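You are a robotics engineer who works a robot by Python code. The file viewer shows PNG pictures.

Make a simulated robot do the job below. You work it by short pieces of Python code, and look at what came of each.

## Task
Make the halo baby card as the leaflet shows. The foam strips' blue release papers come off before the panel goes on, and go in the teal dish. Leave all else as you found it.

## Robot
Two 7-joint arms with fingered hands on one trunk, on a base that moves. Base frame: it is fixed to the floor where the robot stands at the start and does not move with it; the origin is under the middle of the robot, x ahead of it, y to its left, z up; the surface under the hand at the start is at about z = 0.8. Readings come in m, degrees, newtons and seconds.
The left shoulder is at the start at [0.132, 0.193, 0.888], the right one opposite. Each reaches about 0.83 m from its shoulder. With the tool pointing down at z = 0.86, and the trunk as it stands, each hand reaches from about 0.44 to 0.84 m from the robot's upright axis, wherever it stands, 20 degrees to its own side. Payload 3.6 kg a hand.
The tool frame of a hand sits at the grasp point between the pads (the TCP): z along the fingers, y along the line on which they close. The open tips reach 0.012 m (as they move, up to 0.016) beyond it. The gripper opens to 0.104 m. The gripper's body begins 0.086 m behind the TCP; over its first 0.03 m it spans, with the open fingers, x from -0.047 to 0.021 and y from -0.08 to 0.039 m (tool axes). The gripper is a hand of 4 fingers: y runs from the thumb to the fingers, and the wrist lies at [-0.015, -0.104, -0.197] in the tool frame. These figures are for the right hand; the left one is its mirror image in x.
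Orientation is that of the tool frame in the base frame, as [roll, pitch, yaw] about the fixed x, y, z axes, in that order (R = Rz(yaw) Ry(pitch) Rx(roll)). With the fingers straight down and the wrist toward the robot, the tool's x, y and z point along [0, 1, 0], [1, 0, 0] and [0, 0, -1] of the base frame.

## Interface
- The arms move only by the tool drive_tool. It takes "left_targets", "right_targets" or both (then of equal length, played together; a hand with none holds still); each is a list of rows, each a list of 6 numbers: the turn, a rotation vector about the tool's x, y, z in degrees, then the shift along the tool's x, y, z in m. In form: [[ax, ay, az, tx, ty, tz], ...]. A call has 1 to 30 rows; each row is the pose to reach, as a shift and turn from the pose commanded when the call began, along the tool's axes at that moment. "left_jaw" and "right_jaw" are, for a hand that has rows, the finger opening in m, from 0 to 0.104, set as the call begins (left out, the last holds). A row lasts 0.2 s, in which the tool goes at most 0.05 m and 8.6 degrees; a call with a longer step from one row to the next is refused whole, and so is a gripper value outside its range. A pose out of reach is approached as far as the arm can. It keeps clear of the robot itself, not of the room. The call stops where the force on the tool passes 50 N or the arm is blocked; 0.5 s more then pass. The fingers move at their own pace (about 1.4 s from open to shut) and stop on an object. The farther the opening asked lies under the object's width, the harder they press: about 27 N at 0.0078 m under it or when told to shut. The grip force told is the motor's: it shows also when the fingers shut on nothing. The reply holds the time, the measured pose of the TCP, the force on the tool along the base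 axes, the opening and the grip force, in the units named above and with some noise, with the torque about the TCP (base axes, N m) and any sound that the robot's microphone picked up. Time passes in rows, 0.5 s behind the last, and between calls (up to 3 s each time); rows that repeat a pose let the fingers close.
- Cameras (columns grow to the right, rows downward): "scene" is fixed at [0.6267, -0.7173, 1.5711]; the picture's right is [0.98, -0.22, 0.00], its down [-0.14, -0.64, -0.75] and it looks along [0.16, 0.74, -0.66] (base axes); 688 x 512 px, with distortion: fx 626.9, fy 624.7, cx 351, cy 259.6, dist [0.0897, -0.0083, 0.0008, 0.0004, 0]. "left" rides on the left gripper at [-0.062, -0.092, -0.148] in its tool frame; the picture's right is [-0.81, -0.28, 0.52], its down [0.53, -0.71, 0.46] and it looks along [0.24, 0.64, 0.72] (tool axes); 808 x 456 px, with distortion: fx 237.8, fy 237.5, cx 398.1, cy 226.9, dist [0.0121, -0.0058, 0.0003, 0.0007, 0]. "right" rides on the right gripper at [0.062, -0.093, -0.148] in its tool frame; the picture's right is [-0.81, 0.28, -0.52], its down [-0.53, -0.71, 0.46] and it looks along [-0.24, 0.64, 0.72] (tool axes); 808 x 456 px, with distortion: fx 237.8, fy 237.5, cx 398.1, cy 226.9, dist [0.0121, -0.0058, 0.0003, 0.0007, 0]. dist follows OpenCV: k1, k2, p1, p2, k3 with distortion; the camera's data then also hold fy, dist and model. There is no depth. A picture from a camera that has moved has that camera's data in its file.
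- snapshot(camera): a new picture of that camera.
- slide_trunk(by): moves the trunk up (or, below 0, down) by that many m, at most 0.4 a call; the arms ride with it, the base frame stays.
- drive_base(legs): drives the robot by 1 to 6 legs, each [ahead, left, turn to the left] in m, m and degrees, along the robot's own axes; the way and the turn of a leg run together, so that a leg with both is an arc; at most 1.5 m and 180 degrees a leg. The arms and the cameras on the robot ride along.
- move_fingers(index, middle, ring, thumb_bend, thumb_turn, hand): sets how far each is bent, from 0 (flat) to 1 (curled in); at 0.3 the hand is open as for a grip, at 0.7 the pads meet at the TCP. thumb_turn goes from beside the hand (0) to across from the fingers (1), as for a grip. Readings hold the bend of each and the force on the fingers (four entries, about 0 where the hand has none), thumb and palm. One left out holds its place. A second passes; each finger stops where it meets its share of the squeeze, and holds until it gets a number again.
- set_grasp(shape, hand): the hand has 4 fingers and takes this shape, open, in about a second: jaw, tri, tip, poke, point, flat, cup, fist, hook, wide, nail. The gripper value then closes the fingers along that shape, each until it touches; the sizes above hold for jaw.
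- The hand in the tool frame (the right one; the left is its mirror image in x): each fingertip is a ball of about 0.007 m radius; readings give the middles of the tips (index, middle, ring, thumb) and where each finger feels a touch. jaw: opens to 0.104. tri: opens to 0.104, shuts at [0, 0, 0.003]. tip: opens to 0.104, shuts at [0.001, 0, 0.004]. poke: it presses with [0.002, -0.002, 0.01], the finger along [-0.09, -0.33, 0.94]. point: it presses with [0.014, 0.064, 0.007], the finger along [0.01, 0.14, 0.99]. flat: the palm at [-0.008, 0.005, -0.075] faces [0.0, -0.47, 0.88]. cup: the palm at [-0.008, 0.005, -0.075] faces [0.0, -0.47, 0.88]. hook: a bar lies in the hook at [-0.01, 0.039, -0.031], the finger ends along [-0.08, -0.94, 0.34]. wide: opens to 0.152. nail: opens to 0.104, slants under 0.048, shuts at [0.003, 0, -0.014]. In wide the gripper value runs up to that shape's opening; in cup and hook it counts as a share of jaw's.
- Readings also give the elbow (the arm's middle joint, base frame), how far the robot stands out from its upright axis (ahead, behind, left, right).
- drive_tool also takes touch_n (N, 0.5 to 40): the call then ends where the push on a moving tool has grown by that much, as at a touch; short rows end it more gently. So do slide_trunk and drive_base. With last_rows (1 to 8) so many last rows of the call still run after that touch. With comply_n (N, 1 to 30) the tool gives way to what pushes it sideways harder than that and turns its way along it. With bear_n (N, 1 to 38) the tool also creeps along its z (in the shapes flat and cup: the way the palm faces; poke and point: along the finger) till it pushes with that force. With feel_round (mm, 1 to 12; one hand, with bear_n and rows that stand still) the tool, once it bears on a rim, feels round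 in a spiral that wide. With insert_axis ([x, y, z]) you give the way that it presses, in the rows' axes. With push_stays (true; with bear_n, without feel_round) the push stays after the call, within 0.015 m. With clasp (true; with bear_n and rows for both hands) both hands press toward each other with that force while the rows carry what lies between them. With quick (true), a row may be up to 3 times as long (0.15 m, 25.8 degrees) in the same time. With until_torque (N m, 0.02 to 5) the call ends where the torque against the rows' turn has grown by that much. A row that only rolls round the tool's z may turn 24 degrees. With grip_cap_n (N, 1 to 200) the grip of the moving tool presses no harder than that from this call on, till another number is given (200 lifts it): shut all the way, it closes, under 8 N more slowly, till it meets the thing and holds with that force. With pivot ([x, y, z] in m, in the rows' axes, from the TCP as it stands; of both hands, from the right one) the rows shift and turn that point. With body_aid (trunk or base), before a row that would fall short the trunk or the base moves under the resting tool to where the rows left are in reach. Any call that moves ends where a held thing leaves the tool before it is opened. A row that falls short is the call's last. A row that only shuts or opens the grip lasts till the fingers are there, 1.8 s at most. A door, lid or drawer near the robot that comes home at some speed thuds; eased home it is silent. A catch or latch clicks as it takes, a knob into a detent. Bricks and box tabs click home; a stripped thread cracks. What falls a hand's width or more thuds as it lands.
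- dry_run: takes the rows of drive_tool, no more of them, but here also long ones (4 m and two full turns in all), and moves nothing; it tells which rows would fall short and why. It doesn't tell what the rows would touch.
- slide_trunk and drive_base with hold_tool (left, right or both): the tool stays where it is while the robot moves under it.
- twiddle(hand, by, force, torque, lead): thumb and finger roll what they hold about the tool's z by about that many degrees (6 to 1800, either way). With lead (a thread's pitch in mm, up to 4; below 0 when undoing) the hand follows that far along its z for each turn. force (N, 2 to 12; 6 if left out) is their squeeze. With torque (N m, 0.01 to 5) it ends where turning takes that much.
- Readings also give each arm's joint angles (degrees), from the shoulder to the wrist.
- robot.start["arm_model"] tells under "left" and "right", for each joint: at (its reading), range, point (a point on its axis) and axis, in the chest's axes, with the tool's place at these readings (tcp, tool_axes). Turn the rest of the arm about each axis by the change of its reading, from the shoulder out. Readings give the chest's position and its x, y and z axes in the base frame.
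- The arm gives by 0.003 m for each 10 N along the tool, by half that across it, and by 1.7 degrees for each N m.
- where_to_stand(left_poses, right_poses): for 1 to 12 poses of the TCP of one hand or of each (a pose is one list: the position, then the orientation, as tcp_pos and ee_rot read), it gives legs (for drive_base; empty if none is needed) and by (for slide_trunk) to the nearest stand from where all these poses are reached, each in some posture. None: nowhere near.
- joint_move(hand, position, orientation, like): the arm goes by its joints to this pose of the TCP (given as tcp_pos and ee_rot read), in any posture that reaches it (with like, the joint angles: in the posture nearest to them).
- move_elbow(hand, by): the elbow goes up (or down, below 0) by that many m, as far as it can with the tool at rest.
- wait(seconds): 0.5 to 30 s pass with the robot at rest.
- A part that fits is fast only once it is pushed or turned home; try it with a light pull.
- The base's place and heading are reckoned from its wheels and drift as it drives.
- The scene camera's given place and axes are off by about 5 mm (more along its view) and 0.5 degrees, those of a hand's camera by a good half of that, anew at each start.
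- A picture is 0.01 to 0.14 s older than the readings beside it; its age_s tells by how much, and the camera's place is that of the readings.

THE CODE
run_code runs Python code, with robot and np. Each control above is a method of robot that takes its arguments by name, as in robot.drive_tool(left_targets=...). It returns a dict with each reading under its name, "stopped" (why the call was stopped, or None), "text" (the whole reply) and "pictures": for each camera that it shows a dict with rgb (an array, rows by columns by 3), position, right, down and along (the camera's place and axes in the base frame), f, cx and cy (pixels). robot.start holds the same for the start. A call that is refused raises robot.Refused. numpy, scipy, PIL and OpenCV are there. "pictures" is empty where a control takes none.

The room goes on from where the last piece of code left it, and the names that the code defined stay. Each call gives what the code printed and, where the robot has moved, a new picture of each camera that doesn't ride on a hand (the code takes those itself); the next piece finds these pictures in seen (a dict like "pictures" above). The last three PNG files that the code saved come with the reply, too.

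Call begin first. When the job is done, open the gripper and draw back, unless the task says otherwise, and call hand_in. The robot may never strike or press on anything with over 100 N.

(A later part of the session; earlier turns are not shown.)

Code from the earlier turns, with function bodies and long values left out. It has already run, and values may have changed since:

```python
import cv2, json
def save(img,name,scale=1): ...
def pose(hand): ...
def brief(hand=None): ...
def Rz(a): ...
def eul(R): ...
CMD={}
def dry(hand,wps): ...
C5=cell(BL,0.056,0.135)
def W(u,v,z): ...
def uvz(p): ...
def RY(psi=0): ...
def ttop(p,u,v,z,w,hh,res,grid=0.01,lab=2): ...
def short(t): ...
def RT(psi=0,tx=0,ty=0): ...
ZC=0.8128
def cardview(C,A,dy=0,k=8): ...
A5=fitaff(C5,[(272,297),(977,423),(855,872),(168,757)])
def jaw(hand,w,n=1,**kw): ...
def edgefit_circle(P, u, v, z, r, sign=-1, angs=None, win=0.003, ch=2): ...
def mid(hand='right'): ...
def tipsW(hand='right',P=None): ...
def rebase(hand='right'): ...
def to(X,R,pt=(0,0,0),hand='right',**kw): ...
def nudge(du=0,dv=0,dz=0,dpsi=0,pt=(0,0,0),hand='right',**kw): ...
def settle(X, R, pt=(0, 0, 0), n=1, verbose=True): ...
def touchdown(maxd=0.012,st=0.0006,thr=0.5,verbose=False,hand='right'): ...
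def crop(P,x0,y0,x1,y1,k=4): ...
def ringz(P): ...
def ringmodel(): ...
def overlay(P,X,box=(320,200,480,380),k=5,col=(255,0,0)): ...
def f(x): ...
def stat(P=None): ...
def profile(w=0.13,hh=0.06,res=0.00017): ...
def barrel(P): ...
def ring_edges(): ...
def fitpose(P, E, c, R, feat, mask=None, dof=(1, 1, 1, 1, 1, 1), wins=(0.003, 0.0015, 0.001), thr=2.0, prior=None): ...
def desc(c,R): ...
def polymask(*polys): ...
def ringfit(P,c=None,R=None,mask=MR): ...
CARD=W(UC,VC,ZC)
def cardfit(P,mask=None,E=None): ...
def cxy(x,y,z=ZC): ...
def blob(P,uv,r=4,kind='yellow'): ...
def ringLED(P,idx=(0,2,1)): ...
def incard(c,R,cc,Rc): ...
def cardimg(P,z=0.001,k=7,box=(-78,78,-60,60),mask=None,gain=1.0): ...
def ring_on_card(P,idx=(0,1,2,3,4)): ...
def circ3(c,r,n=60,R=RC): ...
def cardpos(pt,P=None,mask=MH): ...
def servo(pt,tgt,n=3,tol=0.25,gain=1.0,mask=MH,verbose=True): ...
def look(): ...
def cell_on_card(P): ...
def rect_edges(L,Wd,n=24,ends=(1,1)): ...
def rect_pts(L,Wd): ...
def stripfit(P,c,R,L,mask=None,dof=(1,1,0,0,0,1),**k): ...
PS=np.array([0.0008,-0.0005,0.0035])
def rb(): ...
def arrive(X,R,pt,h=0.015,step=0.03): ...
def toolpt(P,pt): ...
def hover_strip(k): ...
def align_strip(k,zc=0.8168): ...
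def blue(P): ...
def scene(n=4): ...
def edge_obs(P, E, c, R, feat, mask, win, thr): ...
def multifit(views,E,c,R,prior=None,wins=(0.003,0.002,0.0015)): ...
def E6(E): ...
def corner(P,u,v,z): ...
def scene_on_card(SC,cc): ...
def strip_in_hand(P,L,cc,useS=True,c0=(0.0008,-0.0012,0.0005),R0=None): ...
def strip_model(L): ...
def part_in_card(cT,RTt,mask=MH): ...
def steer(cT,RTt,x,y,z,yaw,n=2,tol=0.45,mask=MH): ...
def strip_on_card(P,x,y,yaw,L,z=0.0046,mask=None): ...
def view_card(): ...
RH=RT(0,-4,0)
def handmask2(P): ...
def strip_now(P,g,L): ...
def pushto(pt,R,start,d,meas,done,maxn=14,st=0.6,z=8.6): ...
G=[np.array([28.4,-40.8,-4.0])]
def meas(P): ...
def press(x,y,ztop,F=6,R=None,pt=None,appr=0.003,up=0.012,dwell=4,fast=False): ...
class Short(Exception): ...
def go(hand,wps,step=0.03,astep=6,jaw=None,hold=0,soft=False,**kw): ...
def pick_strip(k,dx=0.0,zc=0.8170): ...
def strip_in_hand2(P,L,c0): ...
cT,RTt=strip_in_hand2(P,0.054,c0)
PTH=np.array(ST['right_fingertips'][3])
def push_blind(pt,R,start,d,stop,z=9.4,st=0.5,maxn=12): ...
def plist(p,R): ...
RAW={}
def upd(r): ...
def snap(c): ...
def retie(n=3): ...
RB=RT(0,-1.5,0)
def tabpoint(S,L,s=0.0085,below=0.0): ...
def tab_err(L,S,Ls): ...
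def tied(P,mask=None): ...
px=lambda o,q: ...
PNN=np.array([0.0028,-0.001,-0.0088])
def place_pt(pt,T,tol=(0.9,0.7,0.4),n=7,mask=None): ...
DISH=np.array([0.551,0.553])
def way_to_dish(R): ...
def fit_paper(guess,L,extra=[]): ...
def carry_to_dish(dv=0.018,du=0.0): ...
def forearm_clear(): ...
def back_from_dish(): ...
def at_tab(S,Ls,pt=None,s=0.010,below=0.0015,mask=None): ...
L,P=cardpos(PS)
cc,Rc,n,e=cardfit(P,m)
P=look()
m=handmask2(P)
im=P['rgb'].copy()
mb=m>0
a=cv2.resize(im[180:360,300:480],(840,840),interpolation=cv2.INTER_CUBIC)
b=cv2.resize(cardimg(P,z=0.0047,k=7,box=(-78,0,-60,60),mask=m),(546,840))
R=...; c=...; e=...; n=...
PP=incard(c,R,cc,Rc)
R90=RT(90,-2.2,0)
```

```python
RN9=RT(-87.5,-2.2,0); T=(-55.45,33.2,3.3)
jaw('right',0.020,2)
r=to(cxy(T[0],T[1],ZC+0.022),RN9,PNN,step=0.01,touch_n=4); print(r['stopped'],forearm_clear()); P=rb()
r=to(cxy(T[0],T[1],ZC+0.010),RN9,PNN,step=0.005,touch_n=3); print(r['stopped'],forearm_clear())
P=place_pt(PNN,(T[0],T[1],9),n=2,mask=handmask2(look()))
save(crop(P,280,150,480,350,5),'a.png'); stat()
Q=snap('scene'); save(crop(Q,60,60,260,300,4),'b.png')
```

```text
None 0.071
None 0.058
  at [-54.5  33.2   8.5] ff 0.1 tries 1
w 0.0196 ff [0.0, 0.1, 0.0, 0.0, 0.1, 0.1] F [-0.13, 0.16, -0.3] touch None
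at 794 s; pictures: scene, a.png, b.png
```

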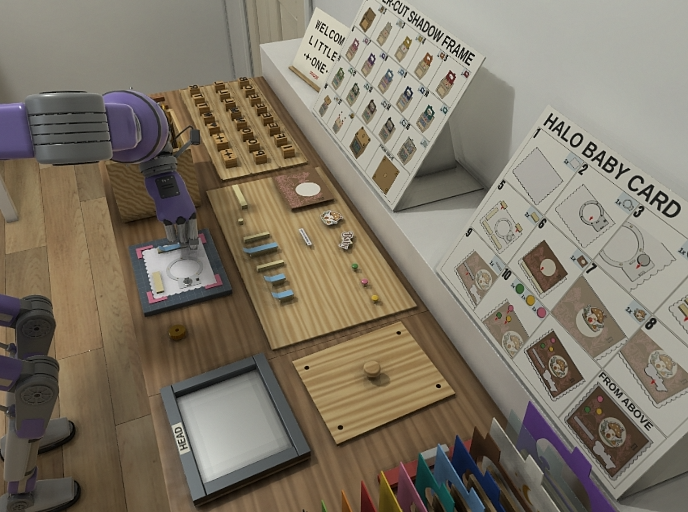

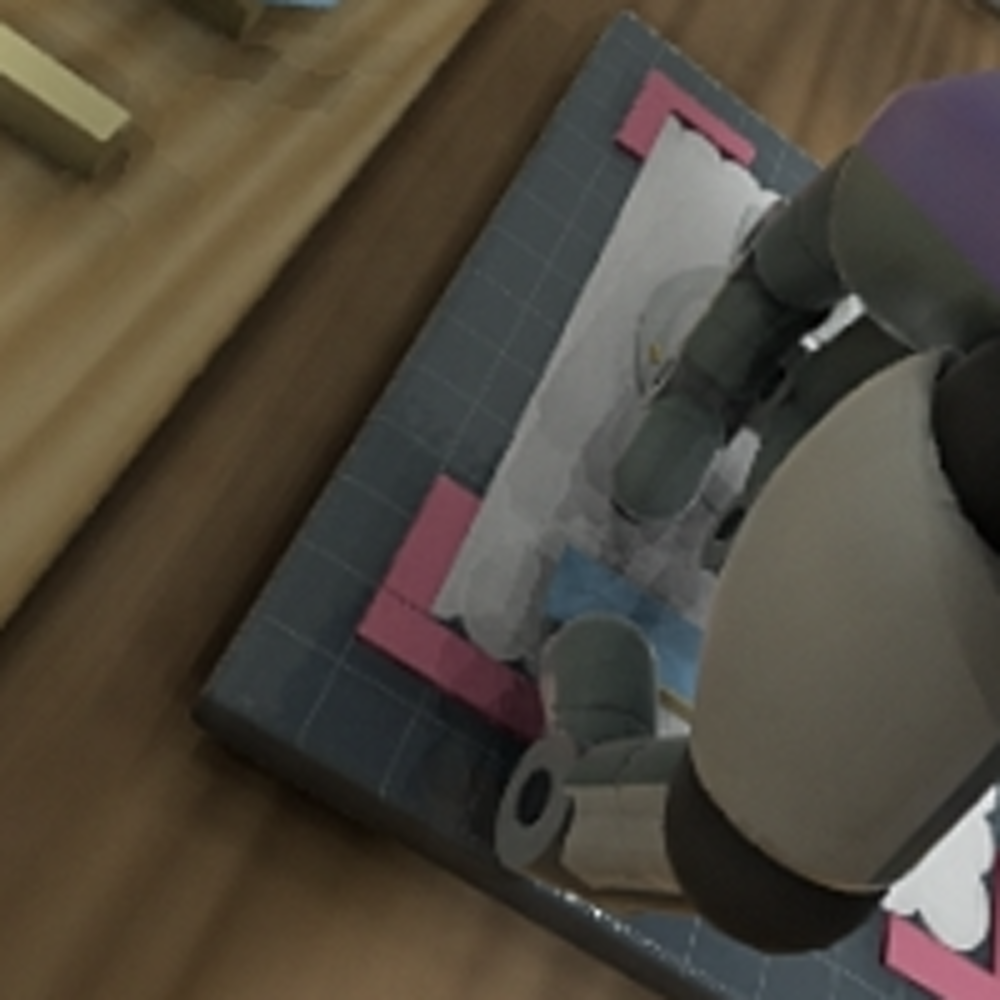

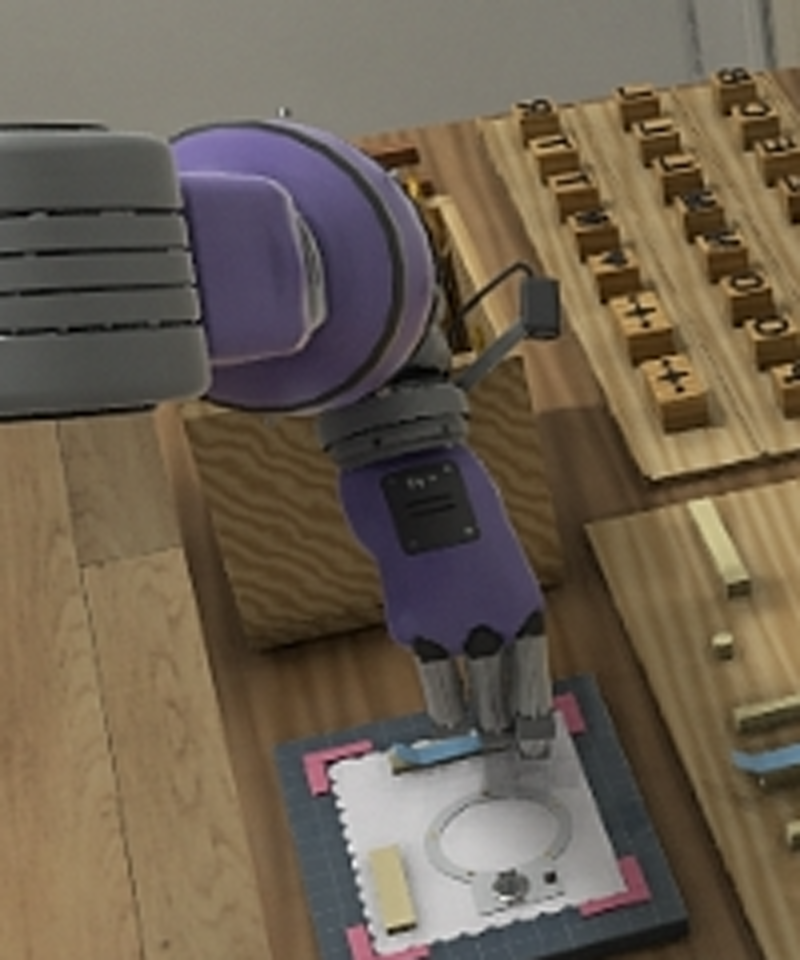

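```python
r=nudge(dz=-0.004,dv=0.0007,step=0.002,touch_n=3); print(r['stopped'],forearm_clear()); stat()
mk=handmask2(look())
P=place_pt(PNN,T,n=5,mask=mk); stat(); print(forearm_clear())
ims=[crop(P,360,235,440,315,6)]
r=jaw('right',0.002,9,grip_cap_n=1.5); stat(); P=look(); ims.append(crop(P,360,235,440,315,6))
if not r['stopped']:
    r=nudge(dz=0.008,step=0.002); stat(); P=look(); ims.append(crop(P,360,235,440,315,6))
save(np.hstack(ims),'a.png')
```

```text
None 0.054
w 0.0196 ff [0.1, 0.0, 0.1, 0.1, 0.1, 0.0] F [-0.13, 0.16, -0.3] touch None 
  at [-56.   33.    3.6] ff 0.1 tries 1
w 0.0196 ff [0.0, 0.0, 0.0, 0.1, 0.1, 0.1] F [0.2, -0.12, -0.2] touch None 
0.053
w 0.0044 ff [4.9, 0.1, 0.0, 0.0, 3.8, 0.1] F [0.02, -0.04, 0.04] touch [[0.0007, 0.0029, -0.0083], [0.0046, -0.0082, -0.0081]] 
w 0.0044 ff [4.9, 0.0, 0.0, 0.1, 3.8, 0.1] F [0.02, -0.04, 0.04] touch [[0.0011, 0.0033, -0.0078], [0.0044, -0.0083, -0.0082]]
at 800 s; pictures: scene, a.png
```

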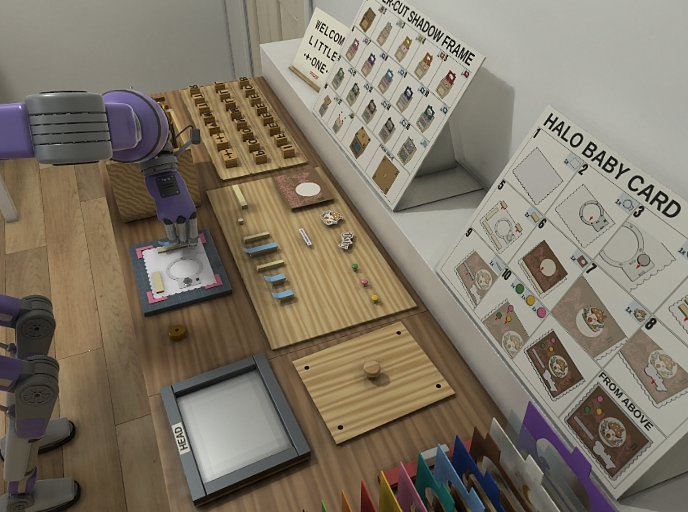

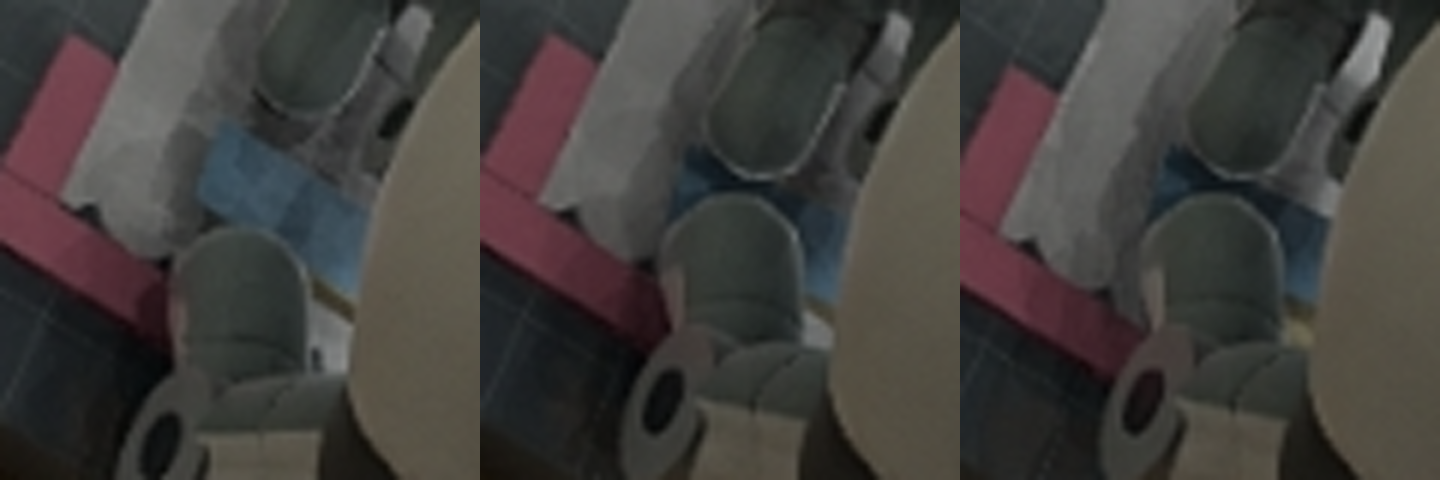

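```python
r=nudge(dz=0.03,dv=-0.01,step=0.008); stat()
r=to(W(0.58,0.09,0.88),RT(-45,0,0),step=0.015,astep=4); stat()
P=look(); a=crop(P,330,200,480,350,5)
if not r['stopped']:
    carry_to_dish(dv=0.0,du=0.018)
    upd(robot.move_elbow(hand='right',by=0.1)); CMD.clear(); P=rb(); print(forearm_clear()); stat()
    save(np.hstack([a,crop(P,330,200,480,350,5)]),'a.png')
```

```text
w 0.0044 ff [5.0, 0.0, 0.0, 0.1, 3.7, 0.0] F [0.02, -0.04, 0.04] touch [[0.0015, 0.0019, -0.0087], [0.0037, -0.0089, -0.008]] 
w 0.0044 ff [5.0, 0.1, 0.1, 0.1, 3.6, 0.0] F [0.02, -0.04, 0.04] touch [[0.0012, 0.0032, -0.0079], [0.0038, -0.0086, -0.008]] 
w 0.0044 ff [4.0, 0.0, 0.0, 0.0, 3.0, 0.0] F [0.02, -0.04, 0.04] touch [[0.0014, 0.003, -0.0074], [0.0038, -0.0094, -0.0083]] 
0.222
w 0.0043 ff [2.7, 0.1, 0.0, 0.0, 2.0, 0.0] F [0.02, -0.04, 0.04] touch [[0.0016, 0.0031, -0.0081], [0.005, -0.0094, -0.008]]
at 815 s; pictures: scene, a.png
```

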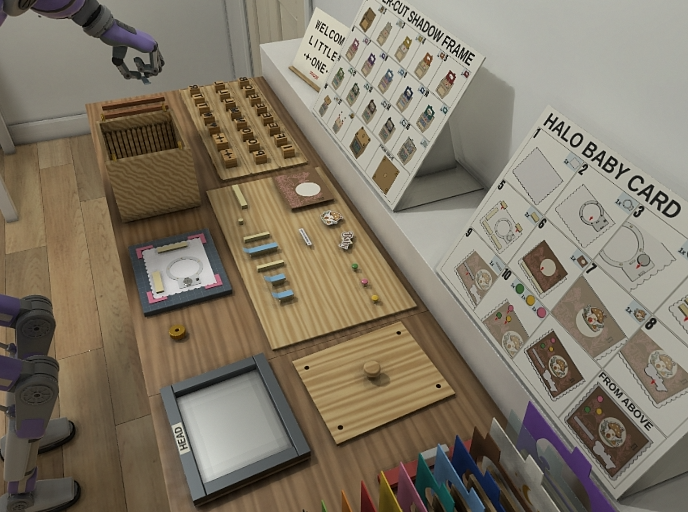

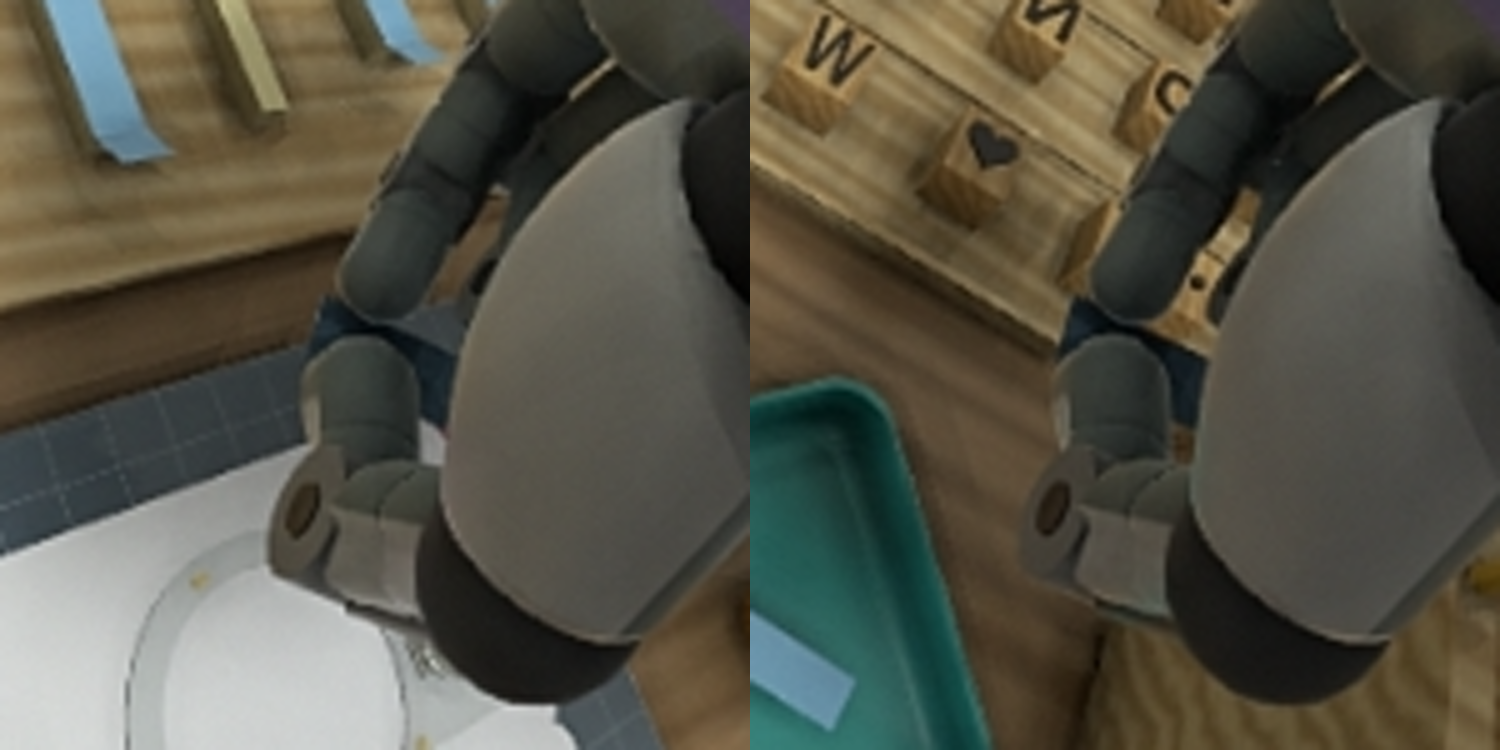

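```python
def drop_in_dish(dv,du,z=0.826,pt=PNN,w=0.024):
    R=RY(0)
    r=to(W(DISH[0]+du,DISH[1]+dv,0.90),R,pt,step=0.02); print(forearm_clear()); rb()
    r=to(W(DISH[0]+du,DISH[1]+dv,0.86),R,pt,step=0.012,touch_n=3); print(r['stopped'],forearm_clear()); stat()
    if r['stopped']: raise Short('touch')
    r=to(W(DISH[0]+du,DISH[1]+dv,z),R,pt,step=0.008,touch_n=3); print(r['stopped'],forearm_clear()); stat()
    P=look(); a=crop(P,300,190,480,370,4)
    jaw('right',w,5); stat(); to(W(DISH[0]+du,DISH[1]+dv-0.01,0.90),R,pt,step=0.015); to(W(DISH[0]+0.0,DISH[1]-0.0,0.96),R,step=0.02)
    P=look(); b=cv2.resize(ttop(P,DISH[0],DISH[1],0.803,0.16,0.16,0.00025),(720,720)); save(np.hstack([a,b]),'a.png'); return P
P=drop_in_dish(0.025,0.016)
```

```text
0.165
None 0.129
w 0.0036 ff [2.8, 0.1, 0.0, 0.0, 2.2, 0.1] F [0.02, -0.04, 0.04] touch [[0.0012, 0.0034, -0.0078], [0.0044, -0.0075, -0.0088]] 
None 0.093
w 0.0036 ff [2.6, 0.1, 0.0, 0.0, 2.1, 0.0] F [0.02, -0.04, 0.04] touch [[0.0011, 0.0035, -0.0074], [0.0048, -0.0083, -0.0088]] 
w 0.023 ff [0.1, 0.1, 0.0, 0.0, 0.0, 0.1] F [-0.11, -0.17, 0.21] touch None
at 825 s; pictures: scene, a.png
```

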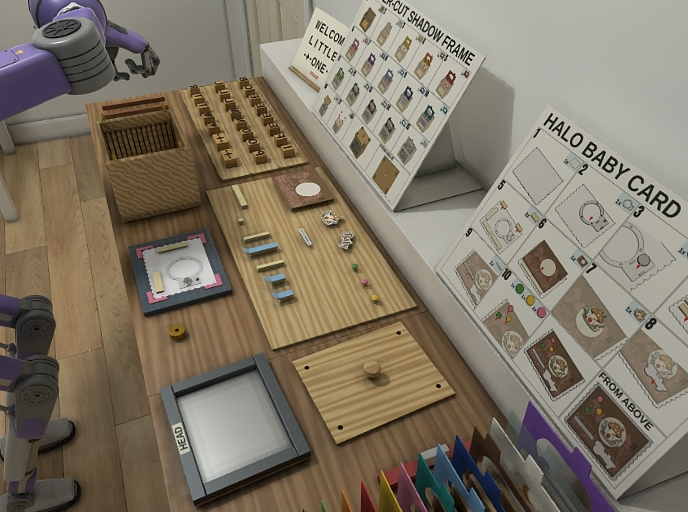

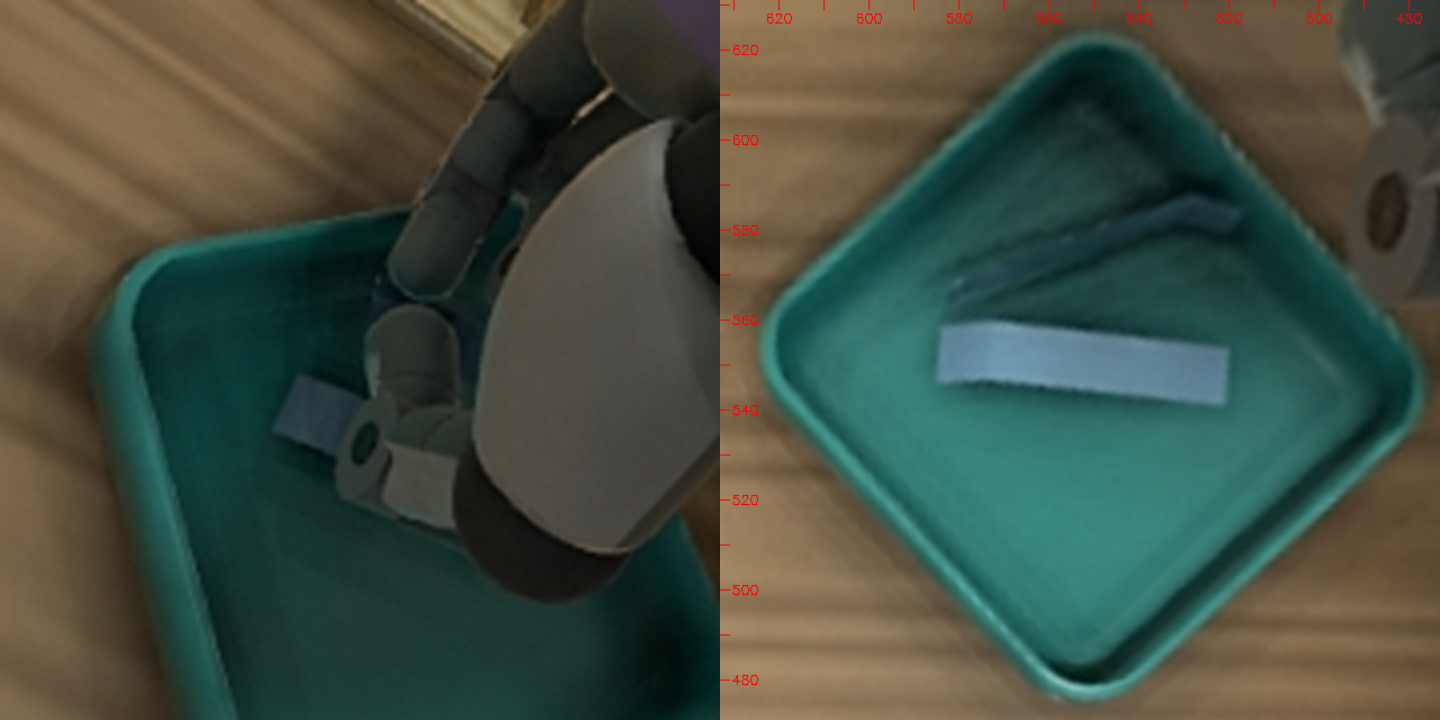

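```python
back_from_dish()
upd(robot.set_grasp(shape='tip',hand='right')); jaw('right',0.026,3,grip_cap_n=12)
P=view_card(); a=cardimg(P,z=0.0045,k=5)
b=cardview(C5,A5); print(a.shape,b.shape)
b=cv2.resize(b,(int(b.shape[1]*a.shape[0]/b.shape[0]),a.shape[0]))
save(np.hstack([a,b]),'a.png')
```

```text
(600, 780, 3) (1024, 1280, 3)
at 833 s; pictures: scene, a.png
```

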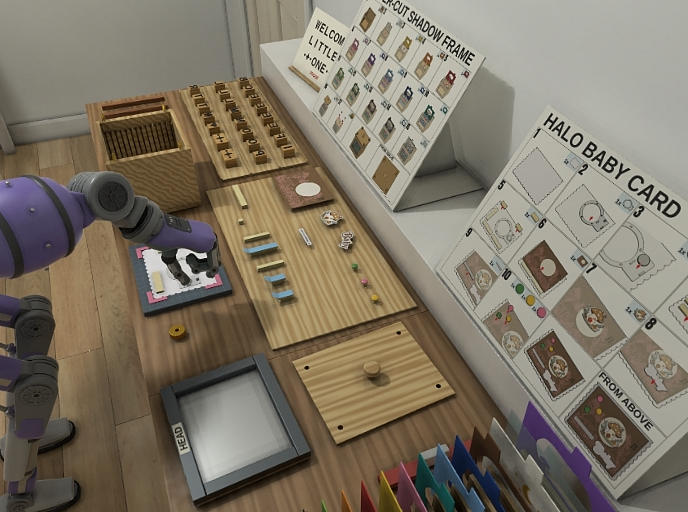

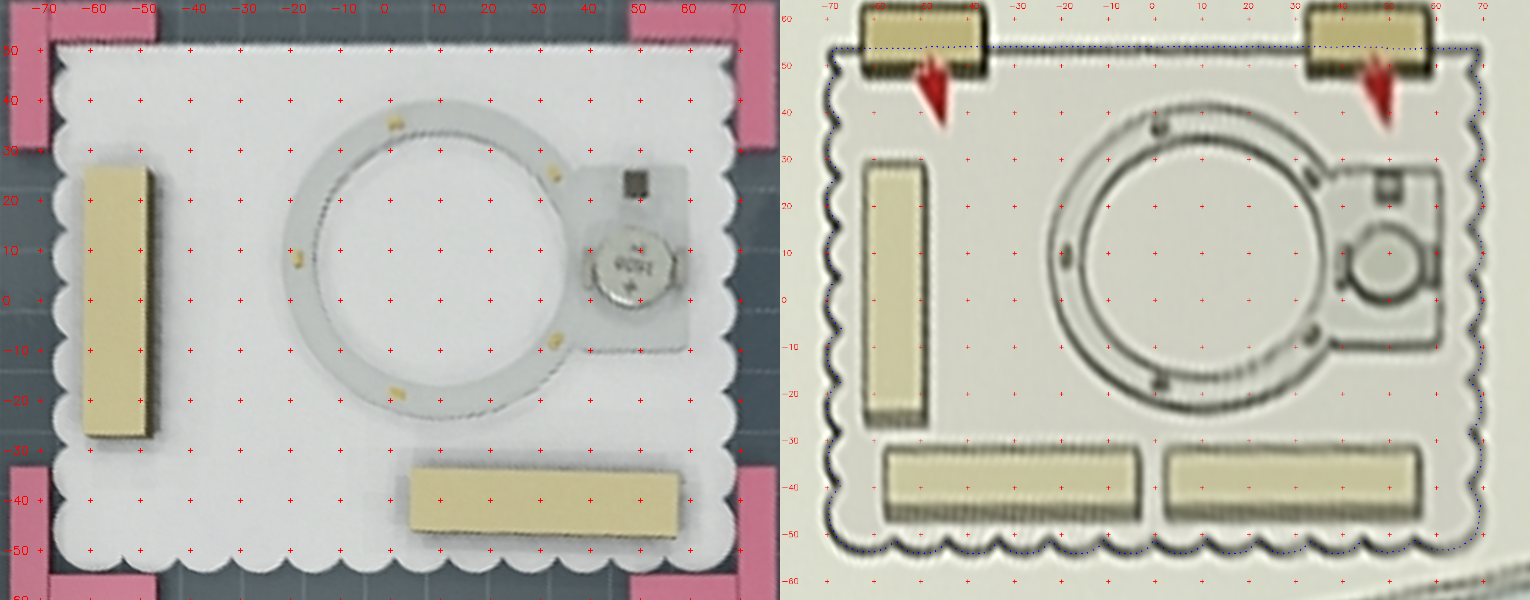

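```python
c0,R0=pick_strip(1)
r=nudge(dz=0.02,step=0.006); stat()
```

```text
before grip [1.2761 0.1833 1.236 ] [-1.5892 -0.3535 -0.1437] 27
w 0.0091 ff [10.9, 0.1, 0.1, 0.1, 11.1, 0.0] F [-0.02, 0.18, 0.08] touch [[0.0012, 0.0062, 0.0044], [-0.0004, -0.0062, 0.0031]] 
  lift [11.0, 0.0, 0.0, 0.0, 10.9, 0.1] [0.02, 0.13, 0.07] 0.0091
  lift [10.8, 0.1, 0.1, 0.0, 10.9, 0.0] [0.24, 0.11, -0.08] 0.0089
  lift [10.8, 0.0, 0.0, 0.0, 10.7, 0.1] [-0.2, -0.08, 0.0] 0.0082
  lift [10.8, 0.1, 0.0, 0.1, 10.8, 0.0] [-0.05, 0.19, -0.12] 0.0082
w 0.0087 ff [2.7, 0.0, 0.1, 0.1, 2.8, 0.0] F [0.1, -0.39, 0.01] touch [[0.0009, 0.0056, 0.0041], [0.0009, -0.0068, 0.0026]] 
w 0.0086 ff [2.9, 0.1, 0.0, 0.0, 2.8, 0.0] F [0.1, -0.39, 0.01] touch [[0.0008, 0.0059, 0.0037], [0.0011, -0.007, 0.0026]]
at 847 s; pictures: scene, t1.png
```

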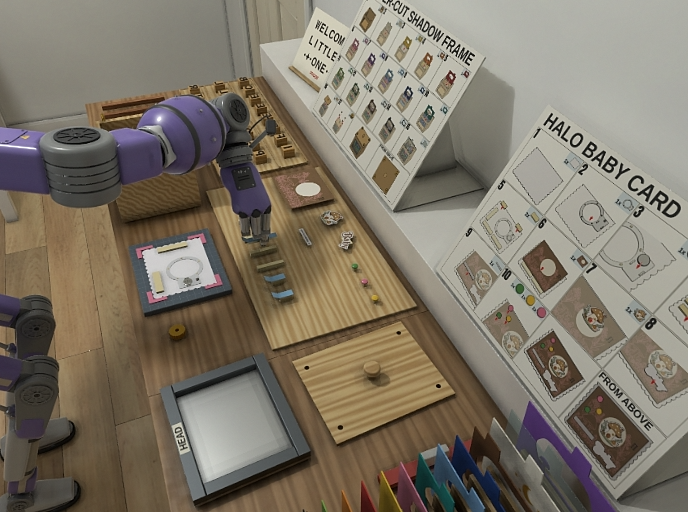

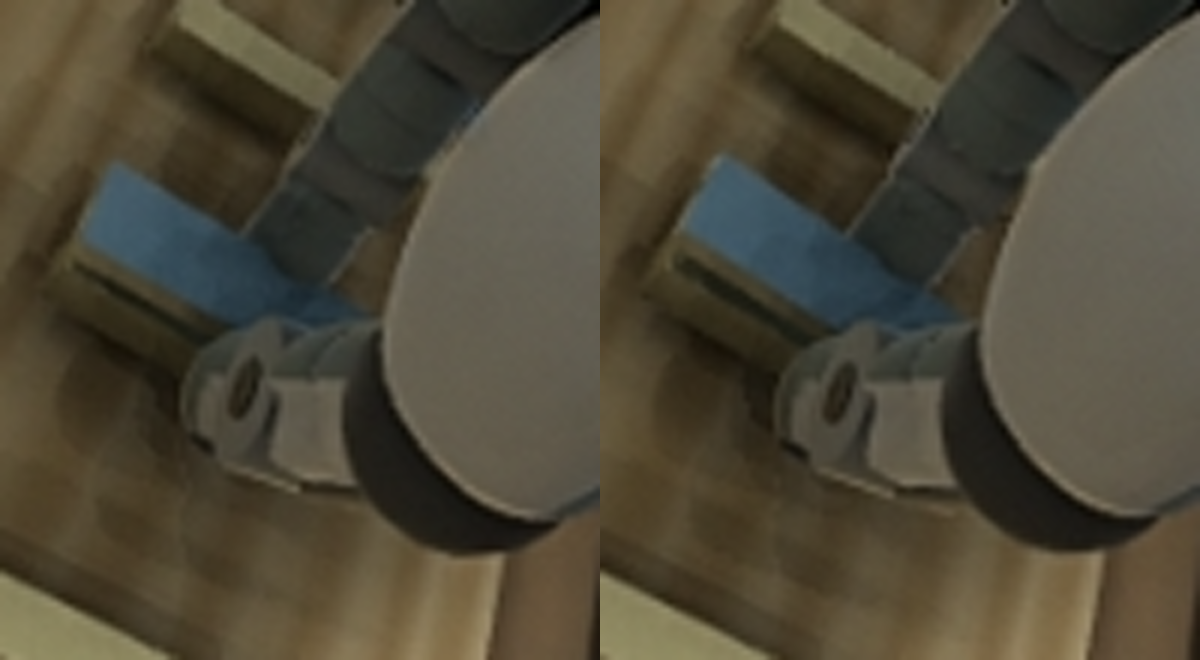

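```python
to(W(0.60,0.09,0.86),RT(-45,-1.5,0),PS,step=0.02,astep=5); to(cxy(-30,-40.3,0.845),RB,PS,step=0.02,astep=5); stat()
arrive(cxy(-30,-40.3,ZC+0.010),RB,PS,h=0.012); P=look(); stat()
cT,RTt=strip_in_hand2(P,0.054,c0)
L,P,cc,Rc=part_in_card(cT,R0); print(L.round(2))
```

```text
Traceback (most recent call last):
  File "code116", line 1, in <module>
    to(W(0.60,0.09,0.86),RT(-45,-1.5,0),PS,step=0.02,astep=5); to(cxy(-30,-40.3,0.845),RB,PS,step=0.02,astep=5); stat()
                                                               ~~^^^^^^^^^^^^^^^^^^^^^^^^^^^^^^^^^^^^^^^^^^^^^^
  File "code24", line 12, in to
    return quiet(go,hand,(np.array(X)-R@np.array(pt),R),**kw)
  File "code11", line 11, in quiet
    with contextlib.redirect_stdout(b): r=f(*a,**k)
                                          ~^^^^^^^^
  File "code75", line 10, in go
    if 'every row' not in t: raise Short(short(t))
                             ^^^^^^^^^^^^^^^^^^^^^
Short: right hand would fall short: row 1 (row 1: joint 4 at its end (1 is at the shoulder); short by 0.01 m and 3.0 degrees; the last pose is in reach with the trunk moved by 0.05 m; with body_aid the robot looks for a place from which the rows are in reach)
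at 849 s; pictures: scene
```

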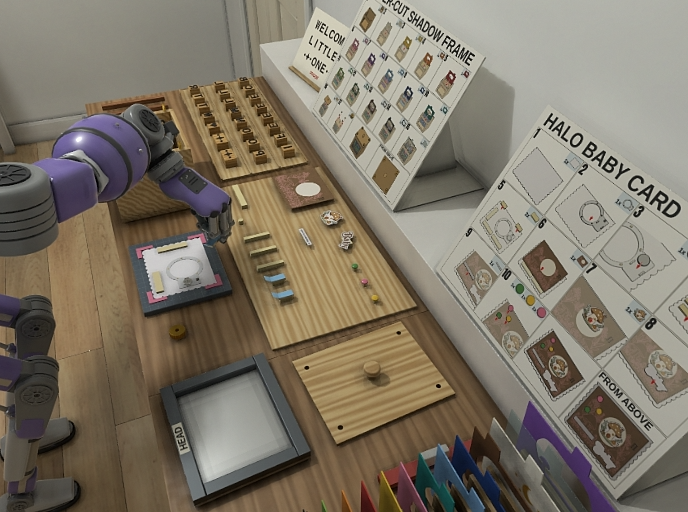

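```python
print(RAW['chest position'])
r=upd(robot.slide_trunk(by=0.06)); CMD.clear(); print(r['stopped'],RAW['chest position'],uvz(pose('right')[0]),uvz(pose('left')[0])); stat(); rb()
for z in (0.845,0.82): print(short(dry('right',[(cxy(-30,-40.3,z)-RB@PS,RB)])))
```

```text
[0.0708, 0.388, 1.116]
None [0.0613, 0.3857, 1.1703] [0.5989 0.0883 0.9225] [0.5525 0.8049 1.1972]
w 0.0084 ff [2.9, 0.0, 0.0, 0.0, 2.8, 0.0] F [0.1, -0.39, 0.01] touch [[0.0017, 0.0055, 0.0048], [0.0003, -0.008, 0.0029]] 
every row is in reach
every row is in reach
at 850 s; pictures: scene
```

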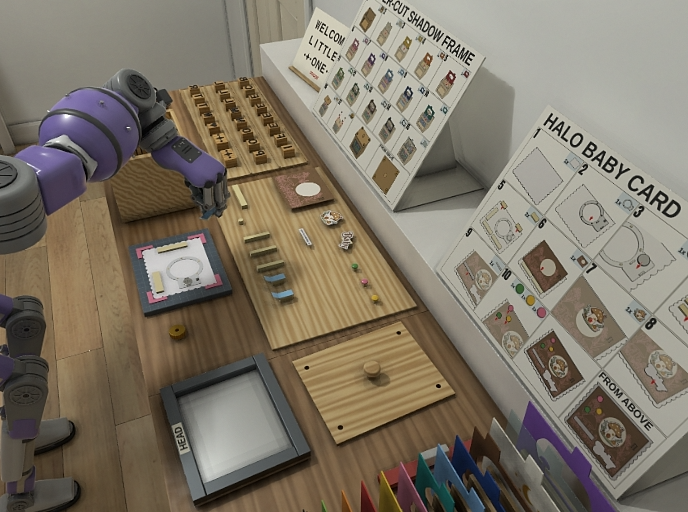

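```python
to(W(0.56,0.09,0.87),RB,PS,step=0.02,astep=5); to(cxy(-30,-40.3,0.845),RB,PS,step=0.02,astep=5); stat()
arrive(cxy(-30,-40.3,ZC+0.010),RB,PS,h=0.012); P=look(); stat()
cT,RTt=strip_in_hand2(P,0.054,c0)
L,P,cc,Rc=part_in_card(cT,R0); print(L.round(2), uvz(cc-CARD)*1000)
```

```text
w 0.0077 ff [3.1, 0.0, 0.1, 0.0, 3.1, 0.1] F [0.1, -0.39, 0.01] touch [[0.001, 0.0055, 0.0045], [-0.0008, -0.0068, 0.0029]] 
w 0.0077 ff [3.0, 0.0, 0.1, 0.0, 3.1, 0.0] F [0.1, -0.39, 0.01] touch [[0.0015, 0.0067, 0.0044], [0.0001, -0.0059, 0.0028]] 
in hand [1.9909 0.1835 1.443 ] [-1.4912 -0.0147 -0.0785] [26] 0.12 touch y 0.4000000000000002
[-30.13 -39.36  19.01  -0.08  -0.62  -0.53] [-1.788   1.1549  1.2453]
at 856 s; pictures: scene, t0.png
```

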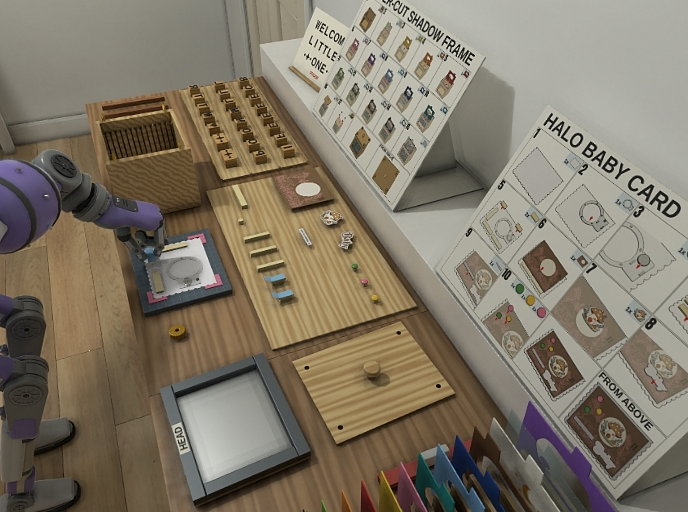

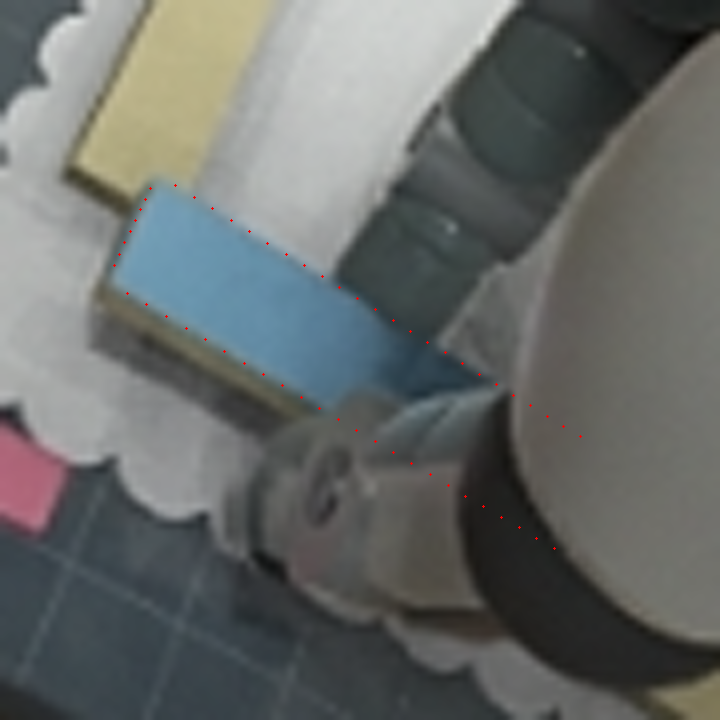

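```python
zt=8+(0.0035-cT[2])*1000
L,P,cc,Rc=steer(cT,R0,-30,-40.3,zt+0.6,0,n=4)
jaw('right',0.022,5); stat(); P=look(); a=crop(P,340,215,450,325,6)
nudge(dz=0.025,step=0.007)
P=view_card(); print(strip_on_card(P,-30,-40.3,0,0.054)); b=cardimg(P,z=0.0045,k=5.5)
save(np.hstack([a,b]),'a.png')
```

```text
at [-30.07 -39.32  18.99  -0.08  -0.62  -0.51] [3.0, 0.0, 0.1, 0.0, 3.1, 0.0]
  at [-29.95 -40.84  10.33   0.15  -0.32  -0.11] [3.0, 0.1, 0.1, 0.0, 3.1, 0.0]
  at [-29.39 -40.17  10.4    0.12  -0.18   0.09] [3.0, 0.1, 0.1, 0.0, 3.0, 0.1]
  at [-29.48 -40.18  10.44   0.13  -0.17   0.08] [3.0, 0.0, 0.0, 0.0, 3.1, 0.0]
  at [-30.99 -40.52  10.44   0.05  -0.26  -0.11] [2.9, 0.0, 0.0, 0.0, 3.2, 0.0]
w 0.0205 ff [0.0, 0.0, 0.0, 0.0, 0.0, 0.0] F [0.03, 0.18, -0.06] touch None 
(array([-30.83, -41.89,   0.66]), 56, 0.02)
Traceback (most recent call last):
  File "code119", line 6, in <module>
    save(np.hstack([a,b]),'a.png')
         ~~~~~~~~~^^^^^^^
ValueError: all the input array dimensions except for the concatenation axis must match exactly, but along dimension 0, the array at index 0 has size 660 and the array at index 1 has size 659
at 865 s; pictures: scene
```

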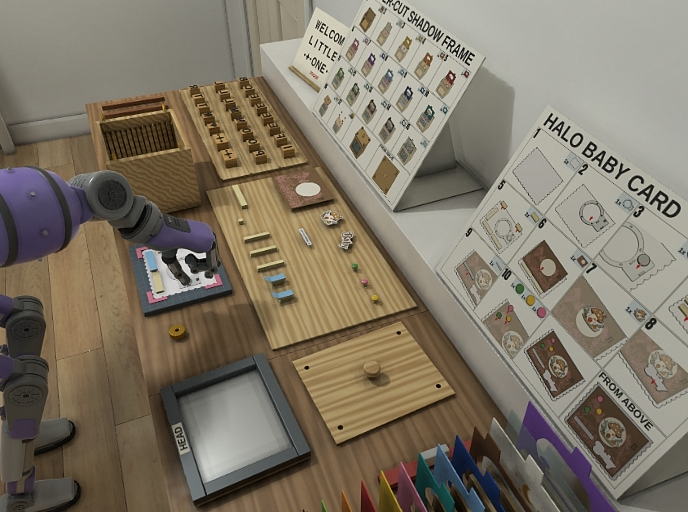

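```python
def hs(ims,name='a.png',maxw=1600):
    h=max(i.shape[0] for i in ims); ims=[np.pad(i,((0,h-i.shape[0]),(0,0),(0,0))) for i in ims]; o=np.hstack(ims)
    if o.shape[1]>maxw: o=cv2.resize(o,None,fx=maxw/o.shape[1],fy=maxw/o.shape[1],interpolation=cv2.INTER_AREA)
    save(o,name)
hs([a,b]); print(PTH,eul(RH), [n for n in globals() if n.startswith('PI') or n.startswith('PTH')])
```

```text
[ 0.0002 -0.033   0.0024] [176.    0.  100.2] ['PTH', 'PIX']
at 865 s; pictures: a.png
```

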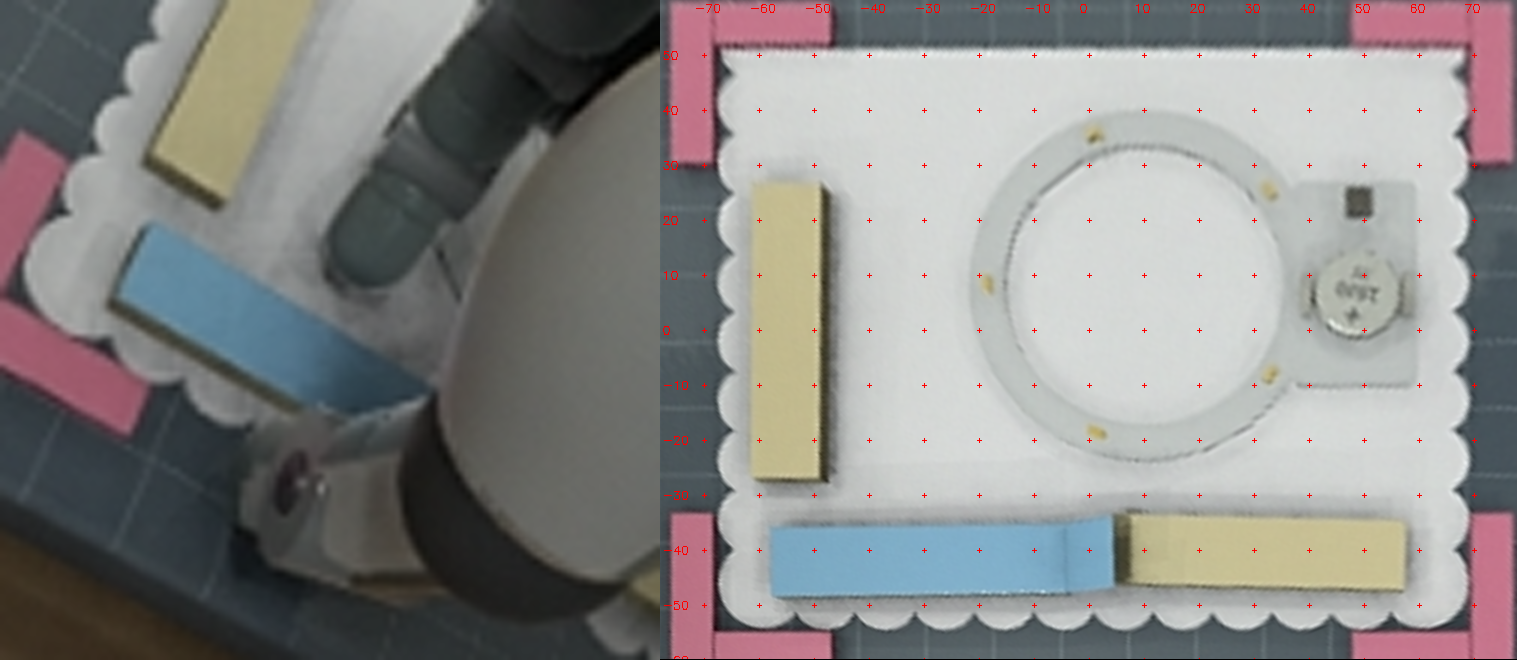

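```python
G[0]=np.array([-30.83,-41.89,0.66]); jaw('right',0.05,3)
pushto(PTH,RH,(-32,-57.0),(0,1),meas,lambda g:g[1]>-40.8)
P=view_card(); g,n,e=strip_on_card(P,*G[0],0.054); print(g,n,e); hs([cardimg(P,z=0.0045,k=5)])
```

```text
tip [-30.9 -56.    8.6] part [-31.3  -42.09   0.24] 0.1
  tip [-30.9 -55.9   8.8] part [-31.29 -42.05   0.41] 0.1
  tip [-31.3 -54.5   8.7] part [-31.3  -42.05   0.51] 0.1
  tip [-31.4 -54.7   8.7] part [-31.27 -42.04   0.71] 0.1
  tip [-30.9 -53.7   7.7] part [-31.28 -41.47   0.52] 0.1
  tip [-30.8 -53.1   8.3] part [-31.26 -40.34  -0.1 ] 0.7
[-30.82 -40.07   0.35] 56 0.1
at 876 s; pictures: scene, a.png
```

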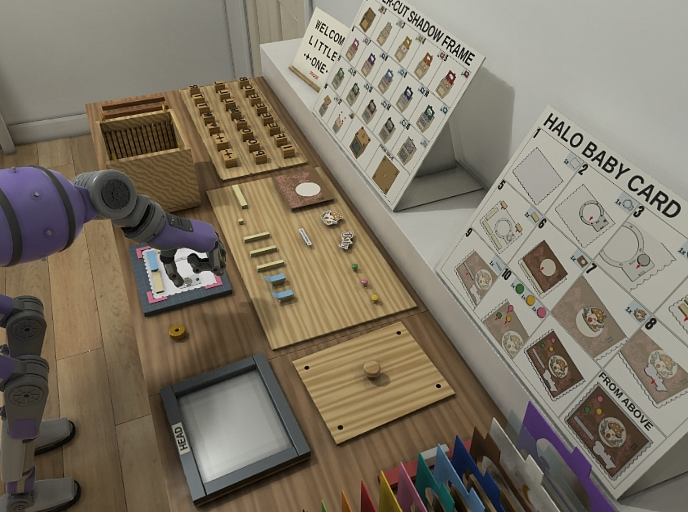

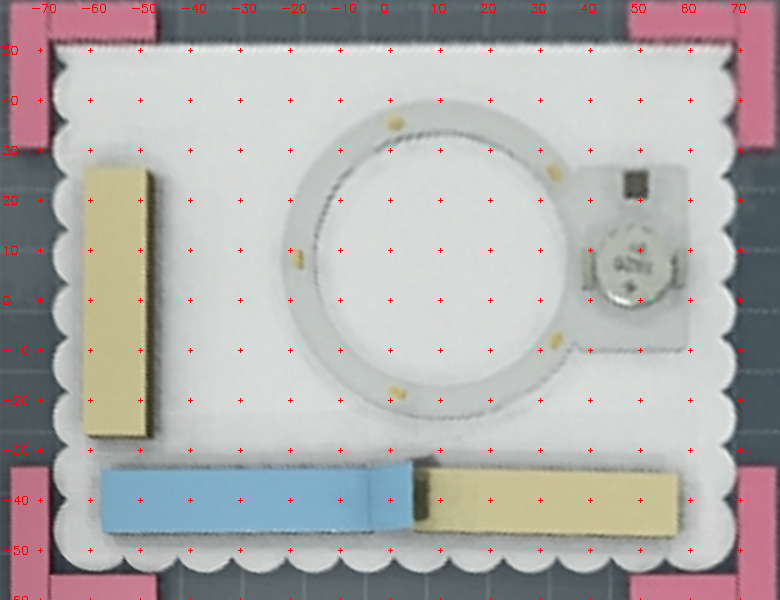

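```python
upd(robot.set_grasp(shape='poke',hand='right')); CMD.clear(); rb()
for x in (-31,-45,-17): press(x,-38.6,ZC+0.0046,F=5.5)
nudge(dz=0.015)
P=view_card(); g,n,e=strip_on_card(P,*G[0],0.054); print(g,n,e); S3=g; hs([cardimg(P,z=0.0045,k=5)])
```

```text
press (-31, -38.6) ff [9.0, 0.0, 0.1, 0.0, 0.0, 0.0] F [-1.23, -0.3, 8.15] touch [array([-33.6, -38. , 816.5])]
press (-45, -38.6) ff [5.9, 0.1, 0.1, 0.0, 0.1, 0.1] F [-1.13, -0.4, 5.41] touch [array([-49.6, -40.2, 816.3])]
press (-17, -38.6) ff [7.4, 0.0, 0.0, 0.0, 0.1, 0.1] F [-0.04, -0.63, 7.55] touch [array([-21.4, -38.5, 817.2])]
[-30.81 -40.07   0.29] 56 0.09
at 906 s; pictures: scene, a.png
```

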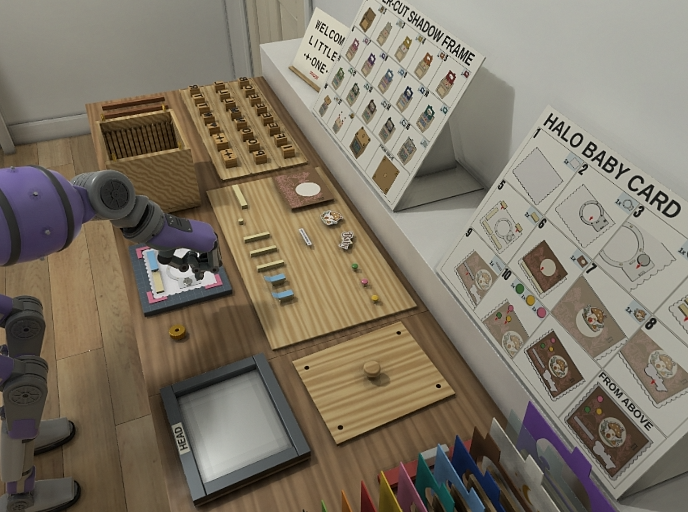

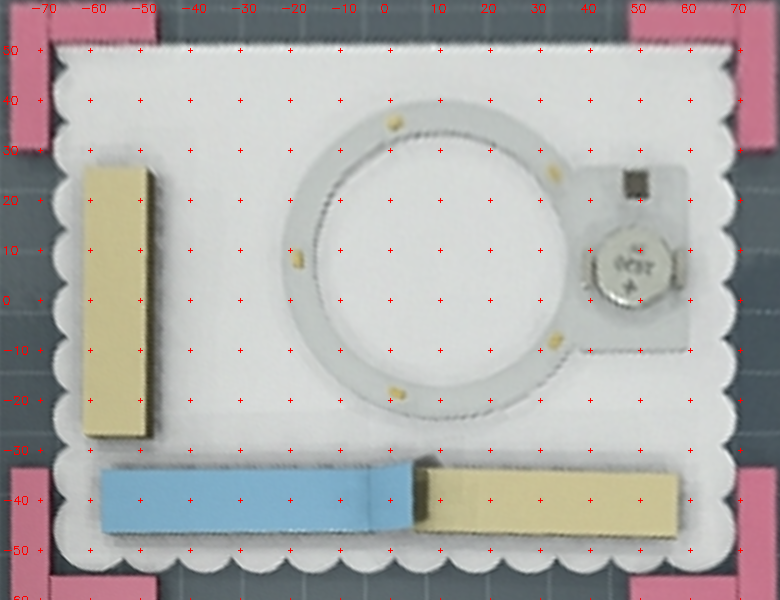

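```python
upd(robot.set_grasp(shape='tip',hand='right')); CMD.clear(); jaw('right',0.018,3,grip_cap_n=3); rb()
T=tabpoint(S3,0.054,0.0104,0.0010); print(T)
arrive(cxy(T[0],T[1],ZC+T[2]/1000),RB,PS,h=0.014)
P=at_tab(S3,0.054,s=0.0104,below=0.0010,mask=handmask2(look())); stat()
a=crop(P,340,215,450,325,6); hs([a])
```

```text
[  5.0005 -39.8887  10.2149]
  at [  4.5 -40.3   9.9] tab [ 9.8 -0.9 -0.4] 0.1 tries 5
w 0.016 ff [0.1, 0.1, 0.0, 0.1, 0.1, 0.1] F [-0.02, 0.24, -0.04] touch None
at 915 s; pictures: scene, a.png
```

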